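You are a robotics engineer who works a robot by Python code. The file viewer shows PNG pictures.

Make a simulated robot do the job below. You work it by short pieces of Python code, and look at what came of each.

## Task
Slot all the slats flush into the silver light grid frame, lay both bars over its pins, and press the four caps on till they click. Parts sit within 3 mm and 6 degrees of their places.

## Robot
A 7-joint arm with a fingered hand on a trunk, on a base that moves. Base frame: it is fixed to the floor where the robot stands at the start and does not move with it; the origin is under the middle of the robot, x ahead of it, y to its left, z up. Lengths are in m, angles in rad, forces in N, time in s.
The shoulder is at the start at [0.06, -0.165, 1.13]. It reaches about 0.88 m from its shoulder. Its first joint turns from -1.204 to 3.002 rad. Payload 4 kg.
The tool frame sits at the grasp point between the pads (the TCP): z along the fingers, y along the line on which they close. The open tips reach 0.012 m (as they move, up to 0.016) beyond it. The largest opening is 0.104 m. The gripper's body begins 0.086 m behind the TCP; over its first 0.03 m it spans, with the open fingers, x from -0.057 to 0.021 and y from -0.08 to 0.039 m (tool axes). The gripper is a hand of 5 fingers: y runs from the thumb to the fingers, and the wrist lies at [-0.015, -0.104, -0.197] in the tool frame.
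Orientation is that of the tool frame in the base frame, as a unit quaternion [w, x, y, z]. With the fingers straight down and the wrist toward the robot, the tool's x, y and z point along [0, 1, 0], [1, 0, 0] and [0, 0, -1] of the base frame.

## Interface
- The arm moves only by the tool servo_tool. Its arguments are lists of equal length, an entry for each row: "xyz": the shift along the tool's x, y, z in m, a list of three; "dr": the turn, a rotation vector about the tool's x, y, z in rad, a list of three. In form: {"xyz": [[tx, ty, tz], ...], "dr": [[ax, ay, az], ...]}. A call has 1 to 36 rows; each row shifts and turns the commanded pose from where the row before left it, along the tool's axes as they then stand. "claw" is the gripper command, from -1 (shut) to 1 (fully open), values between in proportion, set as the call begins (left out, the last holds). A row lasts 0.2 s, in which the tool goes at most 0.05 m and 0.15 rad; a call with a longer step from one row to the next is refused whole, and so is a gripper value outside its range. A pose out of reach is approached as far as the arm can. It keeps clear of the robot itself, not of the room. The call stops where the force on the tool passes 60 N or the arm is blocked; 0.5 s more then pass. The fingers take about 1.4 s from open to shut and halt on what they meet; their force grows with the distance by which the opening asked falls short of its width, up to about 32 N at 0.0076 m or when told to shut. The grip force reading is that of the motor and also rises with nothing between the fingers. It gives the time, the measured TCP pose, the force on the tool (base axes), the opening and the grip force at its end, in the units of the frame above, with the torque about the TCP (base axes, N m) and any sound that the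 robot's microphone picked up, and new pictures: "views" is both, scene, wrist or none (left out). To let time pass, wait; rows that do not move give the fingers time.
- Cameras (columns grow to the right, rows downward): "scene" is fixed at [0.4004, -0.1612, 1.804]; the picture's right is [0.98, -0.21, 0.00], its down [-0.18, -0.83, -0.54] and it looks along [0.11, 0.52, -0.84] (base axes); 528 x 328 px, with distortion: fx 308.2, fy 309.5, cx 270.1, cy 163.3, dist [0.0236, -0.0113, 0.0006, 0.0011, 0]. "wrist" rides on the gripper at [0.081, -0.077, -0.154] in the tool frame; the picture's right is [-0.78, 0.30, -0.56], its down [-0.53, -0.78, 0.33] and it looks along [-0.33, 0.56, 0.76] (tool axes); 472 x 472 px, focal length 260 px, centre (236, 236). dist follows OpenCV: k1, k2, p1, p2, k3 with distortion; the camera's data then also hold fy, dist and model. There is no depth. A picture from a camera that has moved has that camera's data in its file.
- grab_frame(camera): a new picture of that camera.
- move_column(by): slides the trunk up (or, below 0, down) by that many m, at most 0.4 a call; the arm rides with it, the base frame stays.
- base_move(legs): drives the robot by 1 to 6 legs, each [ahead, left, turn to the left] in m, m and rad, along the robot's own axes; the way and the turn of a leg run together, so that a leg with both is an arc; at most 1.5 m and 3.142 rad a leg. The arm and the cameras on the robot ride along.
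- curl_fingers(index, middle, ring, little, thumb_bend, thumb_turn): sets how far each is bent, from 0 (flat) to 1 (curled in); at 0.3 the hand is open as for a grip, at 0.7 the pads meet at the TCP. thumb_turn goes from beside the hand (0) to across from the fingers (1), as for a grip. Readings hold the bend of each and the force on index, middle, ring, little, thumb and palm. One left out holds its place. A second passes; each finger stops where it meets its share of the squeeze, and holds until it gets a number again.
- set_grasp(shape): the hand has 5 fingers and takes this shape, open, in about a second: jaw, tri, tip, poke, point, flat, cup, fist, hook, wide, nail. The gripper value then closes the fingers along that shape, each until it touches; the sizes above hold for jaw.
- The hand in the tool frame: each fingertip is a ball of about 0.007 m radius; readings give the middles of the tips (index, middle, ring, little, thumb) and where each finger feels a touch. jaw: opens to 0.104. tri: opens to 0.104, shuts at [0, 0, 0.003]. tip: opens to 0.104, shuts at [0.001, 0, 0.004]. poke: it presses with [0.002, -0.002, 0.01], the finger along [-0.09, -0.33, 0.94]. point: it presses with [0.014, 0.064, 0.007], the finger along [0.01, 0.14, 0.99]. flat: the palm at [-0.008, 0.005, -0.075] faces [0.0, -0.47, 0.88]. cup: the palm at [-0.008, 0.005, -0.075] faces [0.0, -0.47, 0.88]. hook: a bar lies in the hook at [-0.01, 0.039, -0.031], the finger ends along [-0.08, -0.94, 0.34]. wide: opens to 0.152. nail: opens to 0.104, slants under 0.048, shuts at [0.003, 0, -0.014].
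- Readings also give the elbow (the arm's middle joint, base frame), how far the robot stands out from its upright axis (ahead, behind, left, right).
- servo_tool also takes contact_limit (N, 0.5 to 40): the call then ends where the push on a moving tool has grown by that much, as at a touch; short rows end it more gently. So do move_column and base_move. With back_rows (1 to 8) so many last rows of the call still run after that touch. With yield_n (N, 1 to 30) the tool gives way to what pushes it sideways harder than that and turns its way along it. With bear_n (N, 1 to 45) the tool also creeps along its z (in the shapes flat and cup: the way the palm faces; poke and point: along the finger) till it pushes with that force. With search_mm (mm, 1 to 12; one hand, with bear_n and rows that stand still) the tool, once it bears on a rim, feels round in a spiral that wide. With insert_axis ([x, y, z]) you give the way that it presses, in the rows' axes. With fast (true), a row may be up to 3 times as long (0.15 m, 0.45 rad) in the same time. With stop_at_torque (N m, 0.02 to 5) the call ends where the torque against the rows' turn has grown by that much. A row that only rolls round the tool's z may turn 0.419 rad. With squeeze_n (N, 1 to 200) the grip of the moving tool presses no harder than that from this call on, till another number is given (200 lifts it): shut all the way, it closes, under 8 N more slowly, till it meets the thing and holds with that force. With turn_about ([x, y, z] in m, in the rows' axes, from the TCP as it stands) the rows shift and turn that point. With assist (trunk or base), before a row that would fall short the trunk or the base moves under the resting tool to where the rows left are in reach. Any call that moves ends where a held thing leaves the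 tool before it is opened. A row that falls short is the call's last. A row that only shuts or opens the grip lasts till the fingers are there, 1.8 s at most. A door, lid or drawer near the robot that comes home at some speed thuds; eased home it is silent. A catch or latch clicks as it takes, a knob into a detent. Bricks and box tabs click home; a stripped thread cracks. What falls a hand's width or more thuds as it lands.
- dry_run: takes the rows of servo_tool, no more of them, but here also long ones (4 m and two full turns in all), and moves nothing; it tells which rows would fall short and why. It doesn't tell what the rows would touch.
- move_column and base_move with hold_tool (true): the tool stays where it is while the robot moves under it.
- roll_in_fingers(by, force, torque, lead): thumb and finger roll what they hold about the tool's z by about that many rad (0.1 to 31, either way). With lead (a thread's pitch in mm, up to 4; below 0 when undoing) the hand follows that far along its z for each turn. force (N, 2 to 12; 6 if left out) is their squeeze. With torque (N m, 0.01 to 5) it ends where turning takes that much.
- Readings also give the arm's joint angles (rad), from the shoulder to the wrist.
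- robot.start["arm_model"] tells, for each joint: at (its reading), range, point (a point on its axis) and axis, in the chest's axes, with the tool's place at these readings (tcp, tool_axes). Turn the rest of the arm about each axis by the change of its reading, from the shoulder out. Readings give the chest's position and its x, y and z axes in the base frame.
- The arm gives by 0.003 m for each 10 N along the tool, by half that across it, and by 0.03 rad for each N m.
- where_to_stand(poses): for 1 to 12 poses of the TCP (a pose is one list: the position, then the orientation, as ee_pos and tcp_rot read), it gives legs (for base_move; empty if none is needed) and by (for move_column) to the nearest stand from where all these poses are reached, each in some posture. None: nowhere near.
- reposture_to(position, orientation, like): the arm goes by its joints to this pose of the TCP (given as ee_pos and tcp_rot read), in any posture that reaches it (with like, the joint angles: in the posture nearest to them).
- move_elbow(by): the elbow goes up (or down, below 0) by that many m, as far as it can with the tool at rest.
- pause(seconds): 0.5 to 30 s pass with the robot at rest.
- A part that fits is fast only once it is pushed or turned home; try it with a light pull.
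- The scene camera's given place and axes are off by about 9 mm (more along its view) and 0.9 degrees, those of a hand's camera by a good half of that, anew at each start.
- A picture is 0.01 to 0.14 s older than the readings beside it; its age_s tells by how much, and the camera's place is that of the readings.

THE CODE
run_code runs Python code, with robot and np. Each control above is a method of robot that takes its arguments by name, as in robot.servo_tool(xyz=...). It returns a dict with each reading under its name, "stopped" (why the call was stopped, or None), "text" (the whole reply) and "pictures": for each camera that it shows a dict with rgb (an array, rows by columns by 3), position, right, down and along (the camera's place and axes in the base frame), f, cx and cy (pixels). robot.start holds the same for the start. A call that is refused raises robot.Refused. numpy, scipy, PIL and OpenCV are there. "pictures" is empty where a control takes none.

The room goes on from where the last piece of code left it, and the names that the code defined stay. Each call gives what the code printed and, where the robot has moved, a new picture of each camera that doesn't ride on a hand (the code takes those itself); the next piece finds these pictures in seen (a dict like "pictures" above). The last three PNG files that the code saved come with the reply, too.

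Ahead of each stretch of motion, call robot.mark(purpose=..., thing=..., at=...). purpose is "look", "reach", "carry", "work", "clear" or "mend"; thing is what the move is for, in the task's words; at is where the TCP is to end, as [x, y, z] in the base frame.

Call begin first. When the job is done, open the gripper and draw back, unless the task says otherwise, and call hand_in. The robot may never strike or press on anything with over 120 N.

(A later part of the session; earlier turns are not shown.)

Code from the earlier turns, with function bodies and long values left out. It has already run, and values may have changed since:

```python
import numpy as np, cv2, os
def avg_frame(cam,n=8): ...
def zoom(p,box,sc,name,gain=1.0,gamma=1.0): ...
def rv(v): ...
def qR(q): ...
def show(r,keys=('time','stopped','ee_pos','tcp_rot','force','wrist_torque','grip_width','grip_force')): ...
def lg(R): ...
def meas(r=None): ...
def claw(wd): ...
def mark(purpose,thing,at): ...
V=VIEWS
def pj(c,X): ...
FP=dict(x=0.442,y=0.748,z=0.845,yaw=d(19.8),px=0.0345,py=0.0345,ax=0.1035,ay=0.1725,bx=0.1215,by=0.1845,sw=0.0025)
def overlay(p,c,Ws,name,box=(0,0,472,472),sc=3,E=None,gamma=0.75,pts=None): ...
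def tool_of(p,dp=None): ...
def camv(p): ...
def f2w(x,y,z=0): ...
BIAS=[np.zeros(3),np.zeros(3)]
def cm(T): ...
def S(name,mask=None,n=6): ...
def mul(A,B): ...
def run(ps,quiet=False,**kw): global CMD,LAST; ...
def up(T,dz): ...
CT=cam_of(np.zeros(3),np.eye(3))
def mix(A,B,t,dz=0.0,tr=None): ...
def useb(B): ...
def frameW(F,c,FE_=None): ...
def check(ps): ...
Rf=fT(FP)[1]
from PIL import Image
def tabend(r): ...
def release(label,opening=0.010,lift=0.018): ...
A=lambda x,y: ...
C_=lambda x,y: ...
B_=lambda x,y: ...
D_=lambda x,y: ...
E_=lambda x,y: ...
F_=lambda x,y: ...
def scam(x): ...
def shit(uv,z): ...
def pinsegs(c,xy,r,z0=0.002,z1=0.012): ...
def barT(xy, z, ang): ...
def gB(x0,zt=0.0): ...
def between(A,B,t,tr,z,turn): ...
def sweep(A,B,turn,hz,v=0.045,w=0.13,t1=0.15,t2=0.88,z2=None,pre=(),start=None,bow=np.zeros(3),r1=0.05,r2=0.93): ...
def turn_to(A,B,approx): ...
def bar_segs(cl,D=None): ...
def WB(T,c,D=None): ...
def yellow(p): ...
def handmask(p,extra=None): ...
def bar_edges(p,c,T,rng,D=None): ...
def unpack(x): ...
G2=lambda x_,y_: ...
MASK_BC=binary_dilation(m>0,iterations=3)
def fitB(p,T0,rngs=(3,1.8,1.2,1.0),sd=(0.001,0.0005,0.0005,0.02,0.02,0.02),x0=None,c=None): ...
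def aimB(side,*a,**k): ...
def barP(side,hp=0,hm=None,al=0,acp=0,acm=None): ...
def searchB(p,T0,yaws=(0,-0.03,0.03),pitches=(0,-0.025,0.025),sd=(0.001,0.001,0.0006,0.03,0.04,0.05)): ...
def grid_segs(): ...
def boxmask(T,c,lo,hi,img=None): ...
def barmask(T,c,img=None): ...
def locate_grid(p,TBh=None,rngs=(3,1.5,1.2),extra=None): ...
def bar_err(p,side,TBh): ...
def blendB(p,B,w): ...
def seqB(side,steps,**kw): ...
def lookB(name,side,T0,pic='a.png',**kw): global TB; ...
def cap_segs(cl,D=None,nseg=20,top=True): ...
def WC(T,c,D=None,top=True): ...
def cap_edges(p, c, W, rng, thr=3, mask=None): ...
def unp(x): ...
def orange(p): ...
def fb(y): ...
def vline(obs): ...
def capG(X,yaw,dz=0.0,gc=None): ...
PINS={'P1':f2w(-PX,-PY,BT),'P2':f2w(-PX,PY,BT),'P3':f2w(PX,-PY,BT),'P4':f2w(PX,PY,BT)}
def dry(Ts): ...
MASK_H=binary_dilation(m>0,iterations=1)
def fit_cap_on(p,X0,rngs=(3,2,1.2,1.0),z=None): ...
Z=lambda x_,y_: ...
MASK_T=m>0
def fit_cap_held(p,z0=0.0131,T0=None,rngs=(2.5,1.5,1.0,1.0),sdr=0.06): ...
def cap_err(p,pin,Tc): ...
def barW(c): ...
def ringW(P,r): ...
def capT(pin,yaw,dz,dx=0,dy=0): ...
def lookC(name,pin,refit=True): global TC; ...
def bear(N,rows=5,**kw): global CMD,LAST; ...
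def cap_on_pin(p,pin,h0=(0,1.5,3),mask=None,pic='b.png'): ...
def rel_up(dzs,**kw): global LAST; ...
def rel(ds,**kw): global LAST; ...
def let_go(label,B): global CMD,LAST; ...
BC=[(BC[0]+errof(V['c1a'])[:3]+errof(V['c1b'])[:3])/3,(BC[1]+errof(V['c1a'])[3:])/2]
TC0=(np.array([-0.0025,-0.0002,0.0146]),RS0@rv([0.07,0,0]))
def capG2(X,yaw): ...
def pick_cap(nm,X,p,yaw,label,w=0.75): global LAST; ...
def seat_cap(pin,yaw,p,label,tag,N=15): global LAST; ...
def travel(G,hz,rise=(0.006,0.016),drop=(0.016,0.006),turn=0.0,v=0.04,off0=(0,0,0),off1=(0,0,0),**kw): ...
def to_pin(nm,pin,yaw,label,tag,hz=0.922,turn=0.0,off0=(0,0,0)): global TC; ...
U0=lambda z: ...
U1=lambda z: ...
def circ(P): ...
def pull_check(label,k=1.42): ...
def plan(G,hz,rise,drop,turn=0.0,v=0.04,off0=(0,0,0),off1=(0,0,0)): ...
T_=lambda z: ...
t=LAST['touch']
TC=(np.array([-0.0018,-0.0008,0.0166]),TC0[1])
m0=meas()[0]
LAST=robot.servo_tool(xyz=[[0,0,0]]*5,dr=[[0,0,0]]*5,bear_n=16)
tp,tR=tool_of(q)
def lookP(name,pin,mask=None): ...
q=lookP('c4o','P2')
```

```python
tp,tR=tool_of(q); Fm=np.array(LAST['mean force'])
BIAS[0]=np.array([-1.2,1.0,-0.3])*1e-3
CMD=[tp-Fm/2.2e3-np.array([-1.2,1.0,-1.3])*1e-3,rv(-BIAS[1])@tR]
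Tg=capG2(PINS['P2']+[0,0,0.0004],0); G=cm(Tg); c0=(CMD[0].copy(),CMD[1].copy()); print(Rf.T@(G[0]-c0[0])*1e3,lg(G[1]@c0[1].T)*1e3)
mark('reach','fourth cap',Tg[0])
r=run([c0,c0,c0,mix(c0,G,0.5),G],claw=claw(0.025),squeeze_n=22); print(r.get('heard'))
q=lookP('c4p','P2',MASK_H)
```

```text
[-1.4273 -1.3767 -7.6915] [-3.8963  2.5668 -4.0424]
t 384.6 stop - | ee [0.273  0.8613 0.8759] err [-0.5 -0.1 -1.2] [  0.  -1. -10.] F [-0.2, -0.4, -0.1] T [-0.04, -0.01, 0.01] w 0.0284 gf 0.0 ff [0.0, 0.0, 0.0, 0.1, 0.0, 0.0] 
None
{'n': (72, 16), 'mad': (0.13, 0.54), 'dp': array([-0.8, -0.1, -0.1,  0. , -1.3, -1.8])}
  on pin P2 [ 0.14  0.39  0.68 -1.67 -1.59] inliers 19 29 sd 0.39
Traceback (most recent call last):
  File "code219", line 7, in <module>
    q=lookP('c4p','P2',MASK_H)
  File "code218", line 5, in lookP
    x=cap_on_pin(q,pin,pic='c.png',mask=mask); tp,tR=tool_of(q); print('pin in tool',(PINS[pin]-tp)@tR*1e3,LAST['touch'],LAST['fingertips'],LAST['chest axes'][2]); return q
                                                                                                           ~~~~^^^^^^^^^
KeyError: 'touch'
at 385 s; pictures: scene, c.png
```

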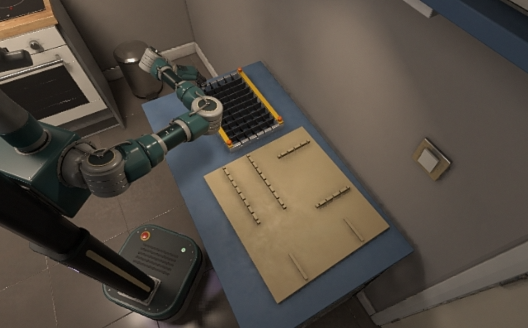

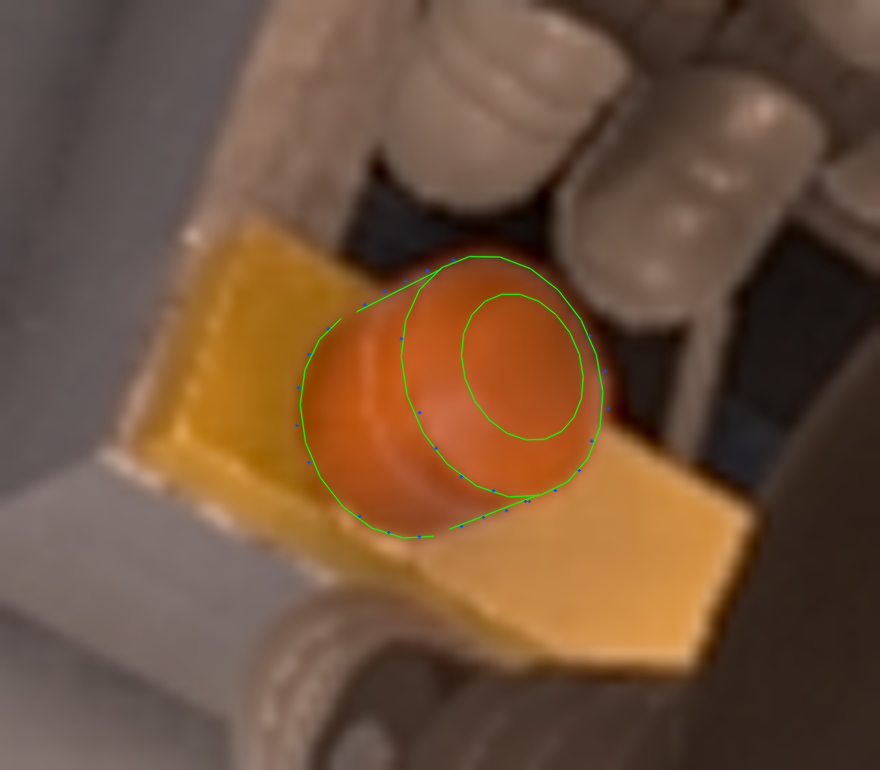

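```python
def lookP(name,pin,mask=None):
    q=S(name,MASK_BC|MASK_T if mask is None else mask); print(locate_grid(q,extra=boxmask(TC,CT,(-0.012,-0.012,-0.003),(0.012,0.012,0.020))>0))
    x=cap_on_pin(q,pin,pic='c.png',mask=mask); tp,tR=tool_of(q); print('pin in tool',(PINS[pin]-tp)@tR*1e3,LAST.get('touch'),LAST['fingertips'],LAST['chest axes'][2]); return q
tp,tR=tool_of(V['c4p']); print((PINS['P2']-tp)@tR*1e3)
mark('work','fourth cap',meas()[0]+[0,0,0.002])
LAST=robot.curl_fingers(index=0.695,middle=0.69,thumb_bend=0.698); show(LAST,('time','force','mean force','finger forces','fingertips','touch','bend','grip_width'))
r=rel([(0,0,1.0),(0,0,1.0),(0,0,0.8),(0,0,0),(0,0,0),(0,0,0)])
q=lookP('c4q','P2')
```

```text
[-1.7195  0.5066 14.3257]
time 385.8 | force [0.2, -1.0, 3.4] | mean force [-0.02, -0.34, 0.92] | finger forces [4.2, 8.3, 0.0, 0.0, 11.5, 0.1] | fingertips [[0.0067, 0.0114, 0.0046], [-0.0108, 0.0088, 0.0043], [-0.028, 0.0322, 0.0005], [-0.0425, 0.0323, -0.0115], [0.0013, -0.0118, 0.0041]] | touch [[0.0039, 0.0069, 0.0057], [-0.0082, 0.0071, 0.0051], None, None, [-0.001, -0.0074, 0.004]] | bend [0.65, 0.68, 0.52, 0.53, 0.69, 1.0] | grip_width 0.0096
t 387.5 None moved [-2.4  0.8  0.4] F [-2.6, -0.4, -1.9] [-0.44, 0.75, -2.49] ff [4.8, 8.5, 0.0, 0.0, 14.5, 0.1] None
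{'n': (68, 8), 'mad': (0.17, 0.39), 'dp': array([-0.5,  0.6, -0.2,  0.3, -0.9, -1. ])}
  on pin P2 [-0.02 -0.06 -0.52 17.81 -6.42] inliers 14 19 sd 0.36
pin in tool [-2.7083  1.4992 16.1337] [[0.0037, 0.0083, 0.0059], [-0.0087, 0.0079, 0.0052], None, None, [-0.0035, -0.0057, 0.0044]] [[0.0067, 0.0114, 0.0046], [-0.0116, 0.0109, 0.0047], [-0.028, 0.0322, 0.0005], [-0.0425, 0.0323, -0.0115], [-0.0033, -0.0112, 0.0044]] [0.0027, 0.0021, 1.0]
at 387 s; pictures: scene, c.png
```

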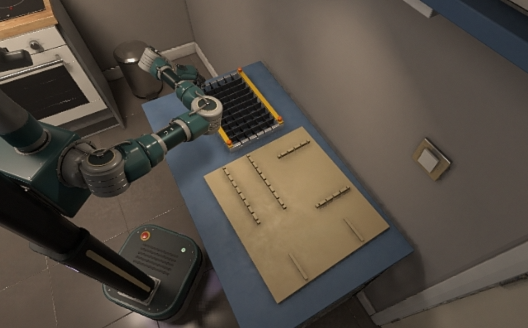

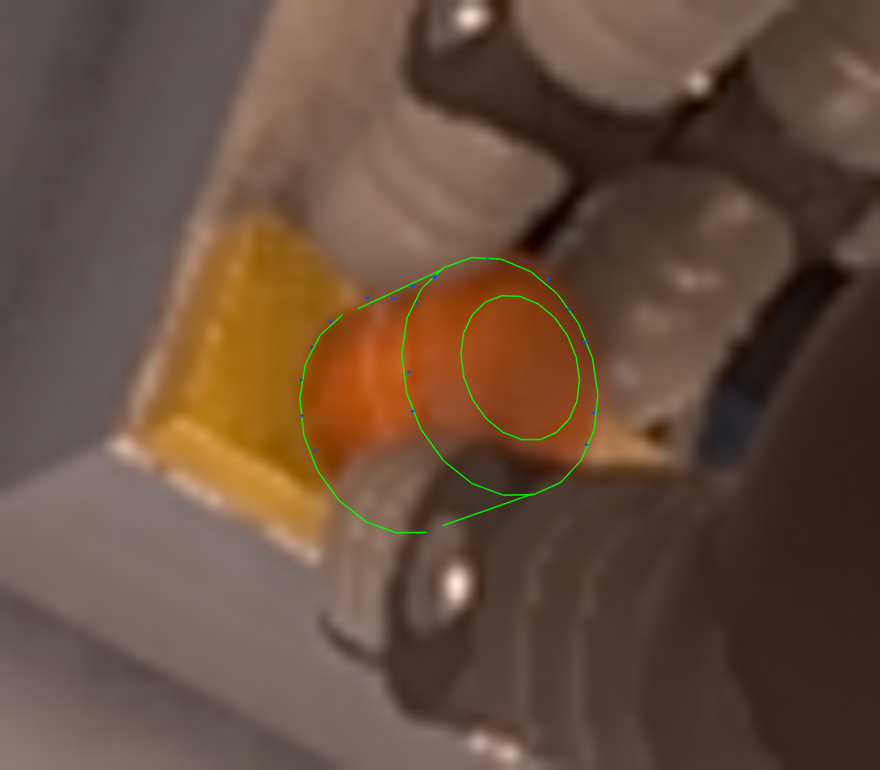

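```python
r=rel([(0,0,0.6),(0,0,0.6),(0,0,0),(0,0,0),(0,0,0),(0,0,0)])
q=lookP('c4r','P2')
```

```text
t 388.7 None moved [-0.1  0.1  0.4] F [-3.0, -1.5, -4.6] [-3.42, -0.58, -4.32] ff [4.2, 7.8, 0.0, 0.0, 14.5, 0.0] None
{'n': (70, 12), 'mad': (0.18, 0.55), 'dp': array([-0.6,  0.6,  0. ,  0.3, -1.4, -1.7])}
  on pin P2 [-0.09 -0.15 -0.43 27.21 -1.88] inliers 11 19 sd 0.38
pin in tool [-2.829   1.6756 16.6638] [[0.0048, 0.0081, 0.0053], [-0.0092, 0.0083, 0.005], None, None, [-0.0036, -0.0056, 0.0039]] [[0.0067, 0.0114, 0.0046], [-0.0117, 0.0119, 0.0055], [-0.028, 0.0322, 0.0005], [-0.0425, 0.0323, -0.0115], [-0.0033, -0.0112, 0.0044]] [0.0027, 0.0023, 1.0]
at 389 s; pictures: scene, c.png
```

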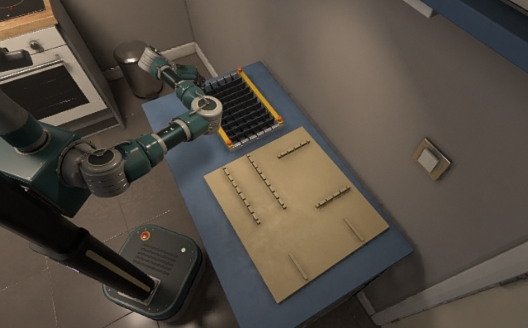

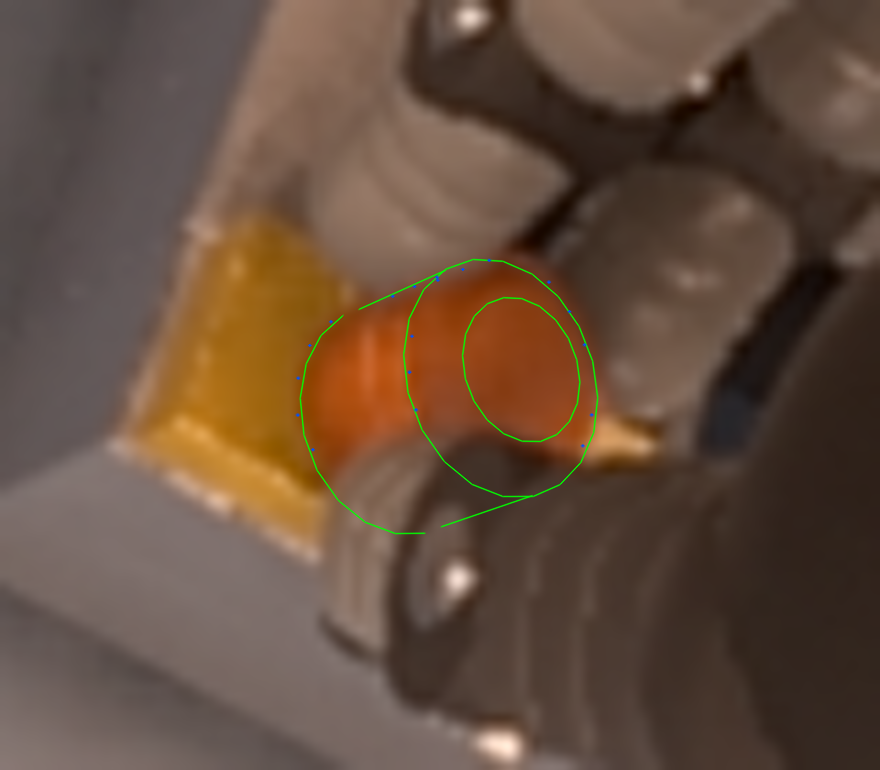

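```python
def defl(keys,ref):
    R0=tool_of(V[ref])[1]; j0=np.array(V[ref]['r']['joint angles'])
    for k in keys:
        r_=V[k]['r']; print(k,'rot mrad',np.round(lg(tool_of(V[k])[1]@R0.T)*1e3,1),'ee rot',np.round(lg(qR(r_['tcp_rot'])@qR(V[ref]['r']['tcp_rot']).T)*1e3,1),'F',r_['force'],r_.get('mean force'),'chest',r_['chest position'],r_['chest axes'][2])
    print()
defl(['c4f','c4g','c4h','c4i','c4j'],'c4f'); defl(['c4l','c4m','c4n','c4o'],'c4l'); defl(['c4p','c4q','c4r'],'c4p'); defl(['c4b','c4c','c4d'],'c4b'); defl(['c3c','c3d','c3e','c3f'],'c3e')
ims=[zoom(V[k],(200,240,280,320),6,'t.png',gamma=0.7).copy() for k in ('c4f','c4g','c4h','c4i','c4q','c4r')]
Image.fromarray(np.vstack([np.hstack(ims[:3]),np.hstack(ims[3:])])).save('t.png')
```

```text
c4f rot mrad [0. 0. 0.] ee rot [0. 0. 0.] F [1.6, 0.8, 0.7] [1.26, 0.62, 0.97] chest [-0.0933, 0.3548, 1.128] [0.0032, 0.0021, 1.0]
c4g rot mrad [ 7.5 -0.7  3.8] ee rot [8.2 1.4 4.7] F [-1.9, 1.7, 12.7] [-0.09, 0.73, 9.98] chest [-0.0955, 0.3526, 1.1272] [0.0014, 0.0008, 1.0]
c4h rot mrad [-2.6  3.9  7.7] ee rot [-2.4  3.8  8.8] F [-1.2, 2.6, -0.9] [-1.7, 2.53, -0.29] chest [-0.0937, 0.356, 1.1282] [0.0031, 0.0029, 1.0]
c4i rot mrad [-1.6  3.4  1.2] ee rot [-0.5  2.7  1.6] F [-2.0, -1.2, 0.5] [-0.93, -0.2, 0.47] chest [-0.0936, 0.354, 1.1278] [0.0026, 0.0016, 1.0]
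c4j rot mrad [-0.8  1.7  2.1] ee rot [-0.5  2.7  1.6] F [0.1, 0.4, 0.1] None chest [-0.0932, 0.3544, 1.1278] [0.003, 0.0019, 1.0]

c4l rot mrad [0. 0. 0.] ee rot [0. 0. 0.] F [0.5, 0.6, -0.2] None chest [-0.0931, 0.3544, 1.1278] [0.003, 0.0019, 1.0]
c4m rot mrad [ 1.7 -2.8 -0.2] ee rot [ 0.5 -2.8 -0. ] F [-0.3, 1.5, 3.8] [-0.02, 0.44, 1.97] chest [-0.0934, 0.3542, 1.1279] [0.0027, 0.0018, 1.0]
c4n rot mrad [ 9.2 -6.9 -1.2] ee rot [ 9.8 -6.9  0.3] F [0.9, 1.9, 16.1] [-0.38, 0.79, 12.61] chest [-0.0951, 0.3538, 1.1273] [0.0019, 0.0007, 1.0]
c4o rot mrad [ 5.9 -2.   1.7] ee rot [ 6.  -1.8  3. ] F [-2.6, 0.5, 2.6] [-2.67, 0.48, 2.88] chest [-0.0939, 0.3542, 1.128] [0.0023, 0.0016, 1.0]

c4p rot mrad [0. 0. 0.] ee rot [0. 0. 0.] F [-0.2, -0.4, -0.1] None chest [-0.0938, 0.3537, 1.1277] [0.003, 0.0019, 1.0]
c4q rot mrad [0.5 0.  3.6] ee rot [ 1.5 -1.2  2.8] F [-2.6, -0.4, -1.9] [-0.44, 0.75, -2.49] chest [-0.0943, 0.3539, 1.1277] [0.0027, 0.0021, 1.0]
c4r rot mrad [-1.6  2.3  3.1] ee rot [-0.6  2.8  2.8] F [-3.0, -1.5, -4.6] [-3.42, -0.58, -4.32] chest [-0.0942, 0.3541, 1.1277] [0.0027, 0.0023, 1.0]

c4b rot mrad [0. 0. 0.] ee rot [0. 0. 0.] F [1.3, -0.8, 0.5] None chest [-0.094, 0.3539, 1.1273] [0.0032, 0.0016, 1.0]
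c4c rot mrad [ 3.7 -4.  -1.3] ee rot [ 3.9 -5.  -2.8] F [0.3, -2.1, 13.5] [1.06, -2.0, 9.39] chest [-0.0942, 0.3529, 1.1276] [0.0021, 0.0, 1.0]
c4d rot mrad [ 3.6  8.1 -1.7] ee rot [ 4.7  6.7 -4.1] F [-0.6, 0.2, -0.3] None chest [-0.0935, 0.3545, 1.128] [0.0031, 0.0018, 1.0]

c3c rot mrad [ 3.8  0.3 -0.7] ee rot [ 3.6 -1.7 -0. ] F [-0.9, -1.2, 5.8] [-0.71, -0.48, 3.35] chest [-0.0935, 0.3542, 1.1279] [0.0029, 0.0015, 1.0]
c3d rot mrad [ 9.5 -3.5  0.8] ee rot [ 9.  -4.3  2.6] F [-0.5, -0.8, 14.2] [-0.46, -0.17, 10.43] chest [-0.0965, 0.3521, 1.1265] [0.0019, 0.0002, 1.0]
c3e rot mrad [0. 0. 0.] ee rot [0. 0. 0.] F [1.3, 0.9, -1.4] [-0.02, 1.07, -0.68] chest [-0.0931, 0.3556, 1.127] [0.004, 0.0024, 1.0]
c3f rot mrad [-1.3  2.5  0.4] ee rot [-1.   2.6  0.9] F [-1.5, -1.1, -6.3] [-1.07, -0.94, -5.51] chest [-0.0929, 0.3559, 1.127] [0.0042, 0.0027, 1.0]
at 389 s; pictures: t.png
```

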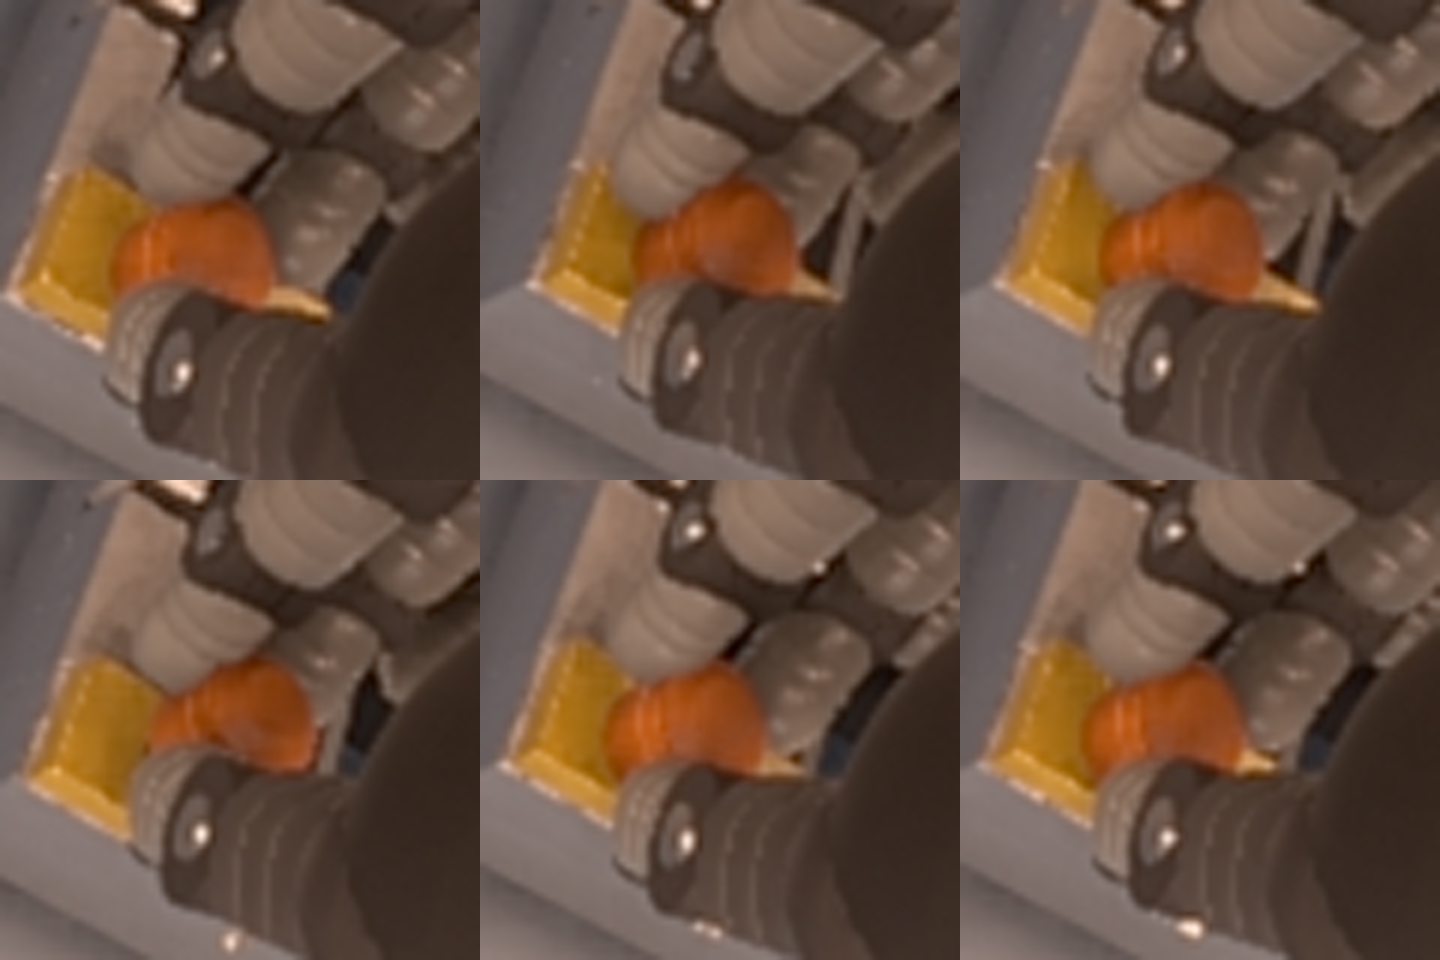

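```python
tp,tR=tool_of(V['c4r']); useb(BC); CMD=[tp+[0.001,0,0.002]-BC[0],rv(-BC[1])@tR]; c0=(CMD[0].copy(),CMD[1].copy())
gx,gy=np.meshgrid(np.linspace(-.115,.115,9),np.linspace(-.175,.175,13)); GP=np.array([f2w(np.array([a,b,0.])) for a,b in zip(gx.ravel(),gy.ravel())])
print(MASK_H.shape,MASK_H.dtype,MASK_H.mean(),MASK_H[100,100],MASK_H[300,400])
def vis(T):
    c=mul(T,CT[:2]); cc=(c[0],c[1])+tuple(CT[2:])
    def seen_(P):
        u=np.round(pj(cc,P)).astype(int); ok=(u>=3).all(1)&(u<469).all(1); u=np.clip(u,0,471); m=MASK_H[u[:,1],u[:,0]]>0
        return ok&(m==(MASK_H[100,100]>0))
    return seen_(GP).mean(),seen_(np.array([PINS[k]+[0,0,0.008] for k in('P1','P2','P3','P4')]))
for pos,yw in [((-.13,.12,.18),0),((-.15,.05,.18),0),((-.15,0,.2),0),((-.15,-.05,.2),0),((-.12,-.1,.2),0),((-.15,.0,.2),20),((-.12,-.05,.22),20),((-.1,-.1,.2),20)]:
    R=capG2(PINS['P2'],yw)[1]; T=(f2w(np.array(pos)),R)
    ps=[up(c0,0.01),up(c0,0.03)]+[mix(up(c0,0.03),T,s) for s in np.linspace(0,1,9)[1:]]
    print(pos,yw,vis(T),check(ps)[:60].replace('\n',' '))
```

```text
Traceback (most recent call last):
  File "code223", line 2, in <module>
    gx,gy=np.meshgrid(np.linspace(-.115,.115,9),np.linspace(-.175,.175,13)); GP=np.array([f2w(np.array([a,b,0.])) for a,b in zip(gx.ravel(),gy.ravel())])
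                                                                                          ~~~^^^^^^^^^^^^^^^^^^^^
TypeError: f2w() missing 1 required positional argument: 'y'
at 389 s; pictures: none, as the robot has not moved
```

```python
print(len(CT))
GP=np.array([f2w(a,b,0.) for a,b in zip(gx.ravel(),gy.ravel())])
print(MASK_H.shape,MASK_H.dtype,MASK_H.mean(),MASK_H[100,100],MASK_H[300,400])
def vis(T):
    c=mul(T,CT[:2]); cc=(c[0],c[1])+tuple(CT[2:])
    def seen_(P):
        u=np.round(pj(cc,P)).astype(int); ok=(u>=3).all(1)&(u<469).all(1); u=np.clip(u,0,471); m=MASK_H[u[:,1],u[:,0]]>0
        return ok&(m==(MASK_H[100,100]>0))
    return round(seen_(GP).mean(),2),seen_(np.array([PINS[k]+[0,0,0.008] for k in('P1','P2','P3','P4')]))
for pos,yw in [((-.13,.12,.18),0),((-.15,.05,.18),0),((-.15,0,.2),0),((-.15,-.05,.2),0),((-.12,-.1,.2),0),((-.15,.0,.2),-20),((-.12,-.05,.22),-20),((-.1,-.1,.2),-20)]:
    R=capG2(PINS['P2'],yw)[1]; T=(f2w(*pos),R)
    ps=[up(c0,0.01),up(c0,0.03)]+[mix(up(c0,0.03),T,s) for s in np.linspace(0,1,9)[1:]]
    print(pos,yw,vis(T),check(ps)[:60].replace('\n',' '))
```

```text
2
(472, 472) bool 0.1912749569089342 False True
(-0.13, 0.12, 0.18) 0 (np.float64(0.52), array([ True,  True, False,  True])) every row is in reach fingertips at the last pose, as now be
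(-0.15, 0.05, 0.18) 0 (np.float64(0.62), array([ True,  True, False,  True])) every row is in reach fingertips at the last pose, as now be
(-0.15, 0, 0.2) 0 (np.float64(0.77), array([False,  True, False,  True])) every row is in reach fingertips at the last pose, as now be
(-0.15, -0.05, 0.2) 0 (np.float64(0.87), array([False, False, False,  True])) every row is in reach fingertips at the last pose, as now be
(-0.12, -0.1, 0.2) 0 (np.float64(0.87), array([ True, False,  True,  True])) every row is in reach fingertips at the last pose, as now be
(-0.15, 0.0, 0.2) -20 (np.float64(0.91), array([ True, False,  True,  True])) every row is in reach fingertips at the last pose, as now be
(-0.12, -0.05, 0.22) -20 (np.float64(0.84), array([False, False,  True,  True])) every row is in reach fingertips at the last pose, as now be
(-0.1, -0.1, 0.2) -20 (np.float64(0.7), array([ True, False,  True, False])) every row is in reach fingertips at the last pose, as now be
at 389 s; pictures: scene
```

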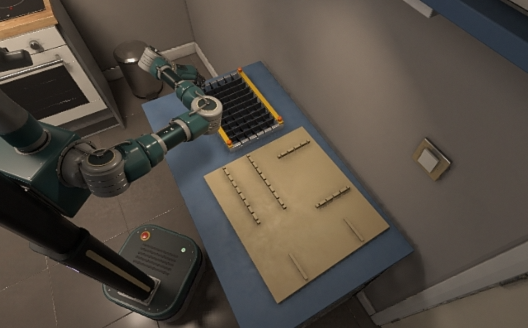

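```python
R=capG2(PINS['P2'],-10)[1]; T=(f2w(-0.15,0.0,0.20),R)
a=up(c0,0.030); ps=[up(c0,-0.0006),up(c0,-0.0012),up(c0,0.004),up(c0,0.015),a]
k1=a[0]+[0,0,0.07]
for s in (0.16,0.33,0.5,0.66,0.8,0.91,0.975,1.0):
    ps.append(((1-s)**2*a[0]+2*s*(1-s)*k1+s*s*T[0],mix(a,T,s)[1]))
print([round(float(np.linalg.norm(b_[0]-a_[0])),3) for a_,b_ in zip(ps[:-1],ps[1:])],check(ps)[:40])
mark('clear','light grid frame',T[0])
r=run(ps,claw=1); print(r.get('heard'),r['elbow'],r['joint angles'])
p=S('fin',MASK_H,n=8); zoom(p,(0,0,472,472),2,'a.png',gamma=0.8)
s=avg_frame('scene',6); zoom(s,(170,50,310,170),7,'b.png',gamma=0.8)
```

```text
[0.001, 0.005, 0.011, 0.015, 0.023, 0.028, 0.034, 0.039, 0.04, 0.036, 0.023, 0.009] every row is in reach
fingertips at the 
t 393.4 stop - | ee [0.2936 0.6913 1.0526] err [ 0.7 -0.4 -1.2] [ 3.  2. -4.] F [-0.3, -0.3, 0.3] T [-0.01, -0.02, -0.03] w 0.0965 gf 0.0 ff [0.0, 0.0, 0.0, 0.1, 0.0, 0.0] 
None [0.3821, 0.4077, 1.2487] [2.063, 0.747, -1.765, 2.08, 1.333, -1.908, 2.063]
at 394 s; pictures: scene, a.png, b.png
```

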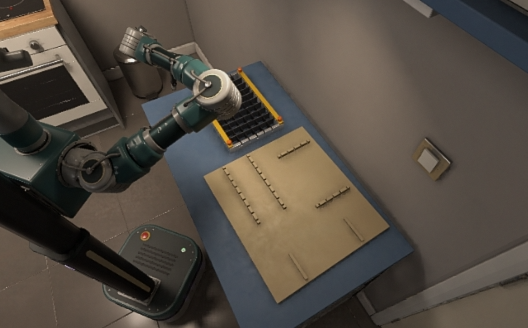

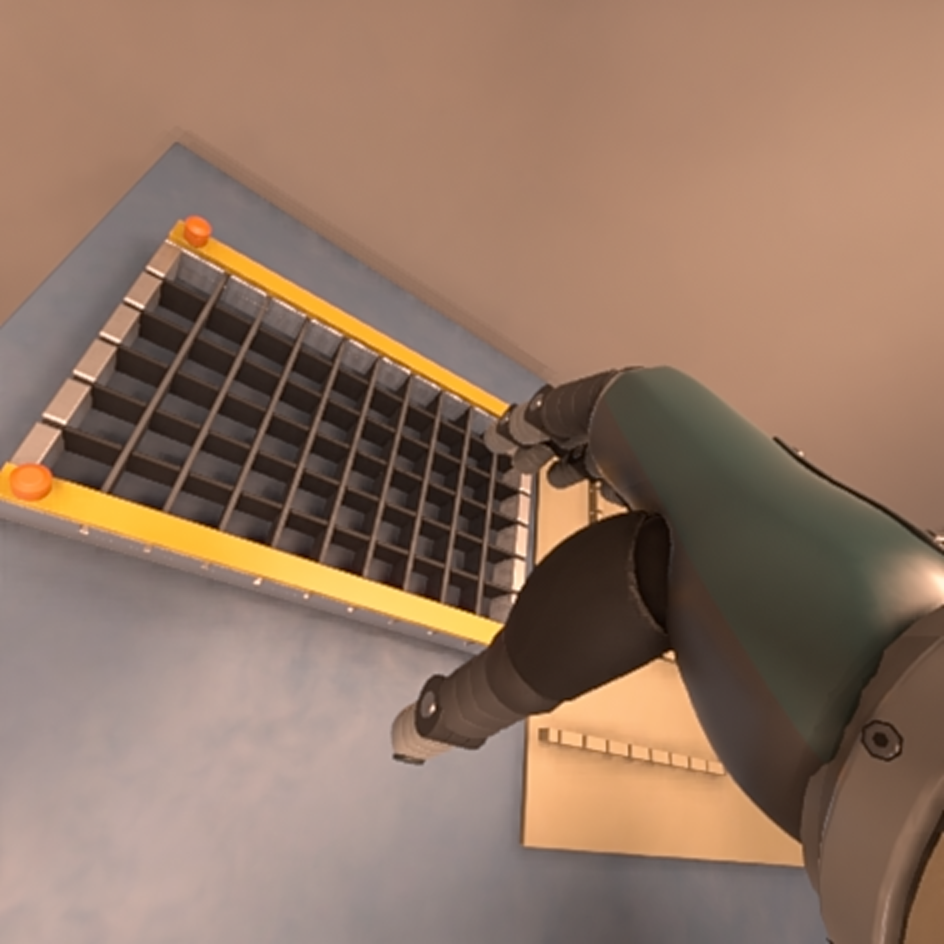

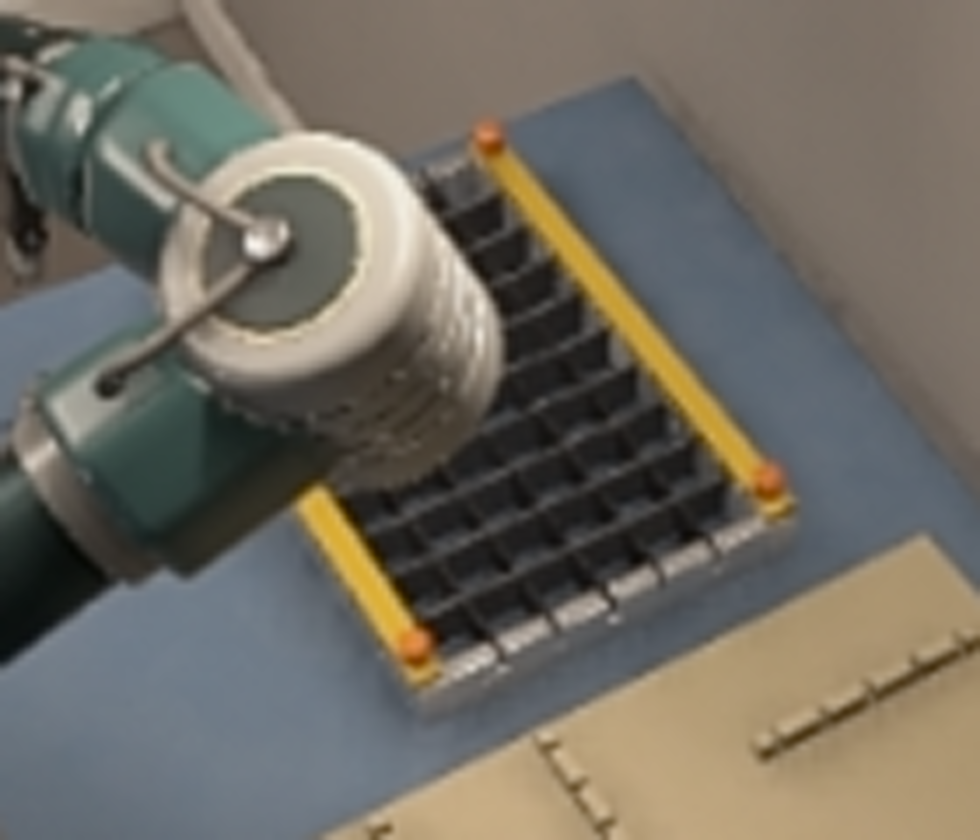

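```python
m=np.zeros((472,472),np.uint8)
cv2.fillPoly(m,[np.array([[190,385],[190,350],[245,318],[265,275],[270,240],[238,228],[240,205],[272,188],[320,178],[472,255],[472,472],[395,472],[395,420],[335,335],[265,362],[235,380]])],1)
p['mask']=(m>0)|MASK_H
print(locate_grid(p)); c=camv(p)
for pin,pic in(('P2','a.png'),('P4','b.png')): cap_on_pin(p,pin,mask=p['mask'],pic=pic)
W,use=frameW(FP,c); overlay(p,c,[W[use]],'c.png',box=(0,90,290,340),E=p['E'],sc=4)
```

```text
{'n': (82, 141), 'mad': (0.18, 0.24), 'dp': array([-0.6, -0.7,  1. ,  0.2,  0.7, -1.4])}
  on pin P2 [-0.12 -0.03  0.49  6.11  5.31] inliers 24 30 sd 0.71
  on pin P4 [ 0.03 -0.19  0.4   8.74 -4.58] inliers 32 33 sd 0.32
at 394 s; pictures: a.png, b.png, c.png
```

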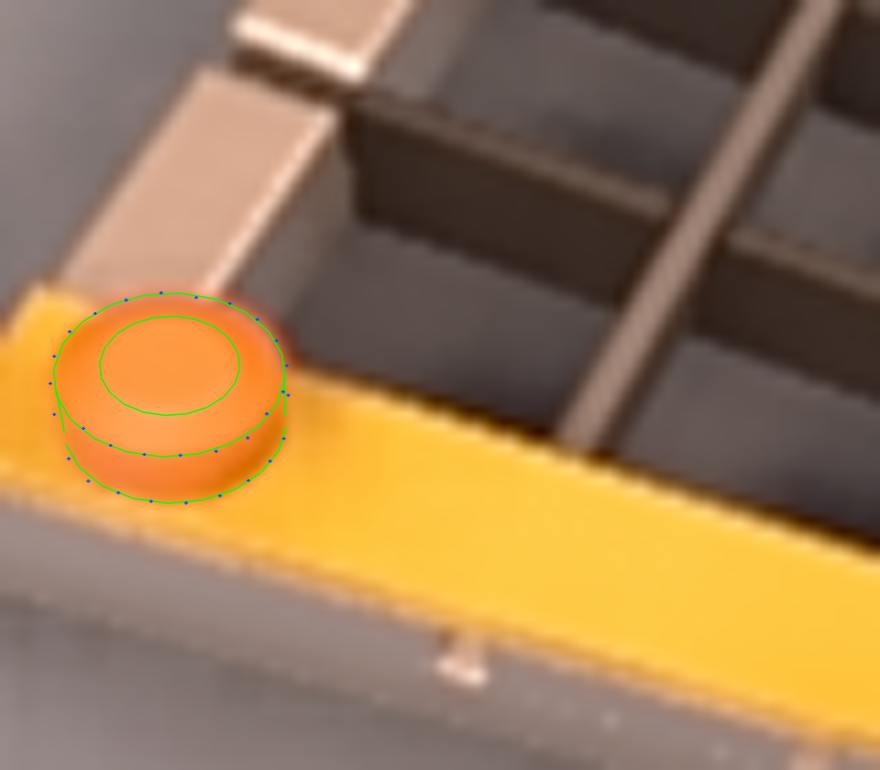

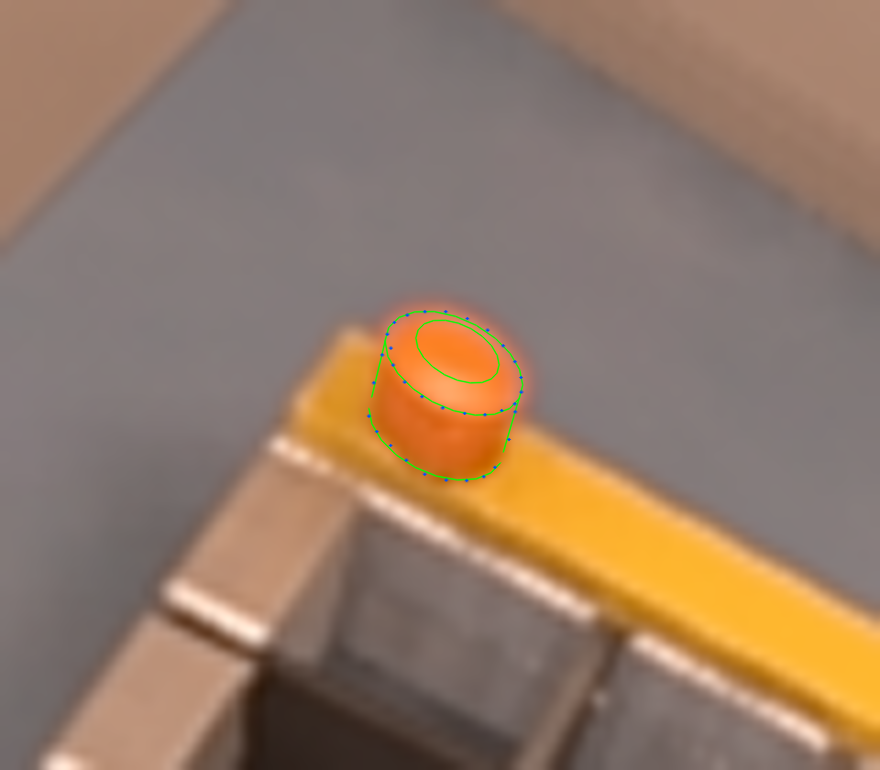

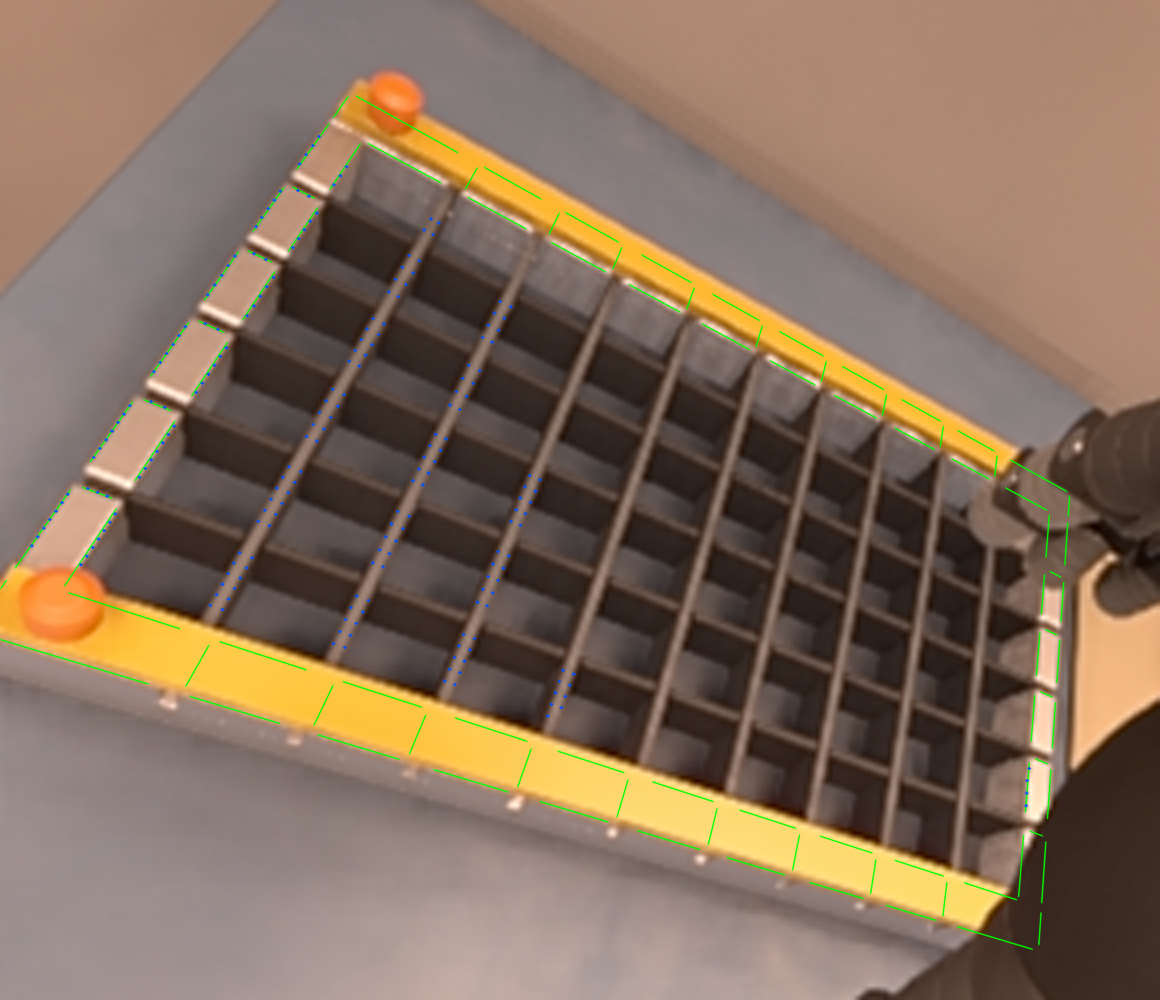

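Request:
hand_in()

```text
Handed in.
```

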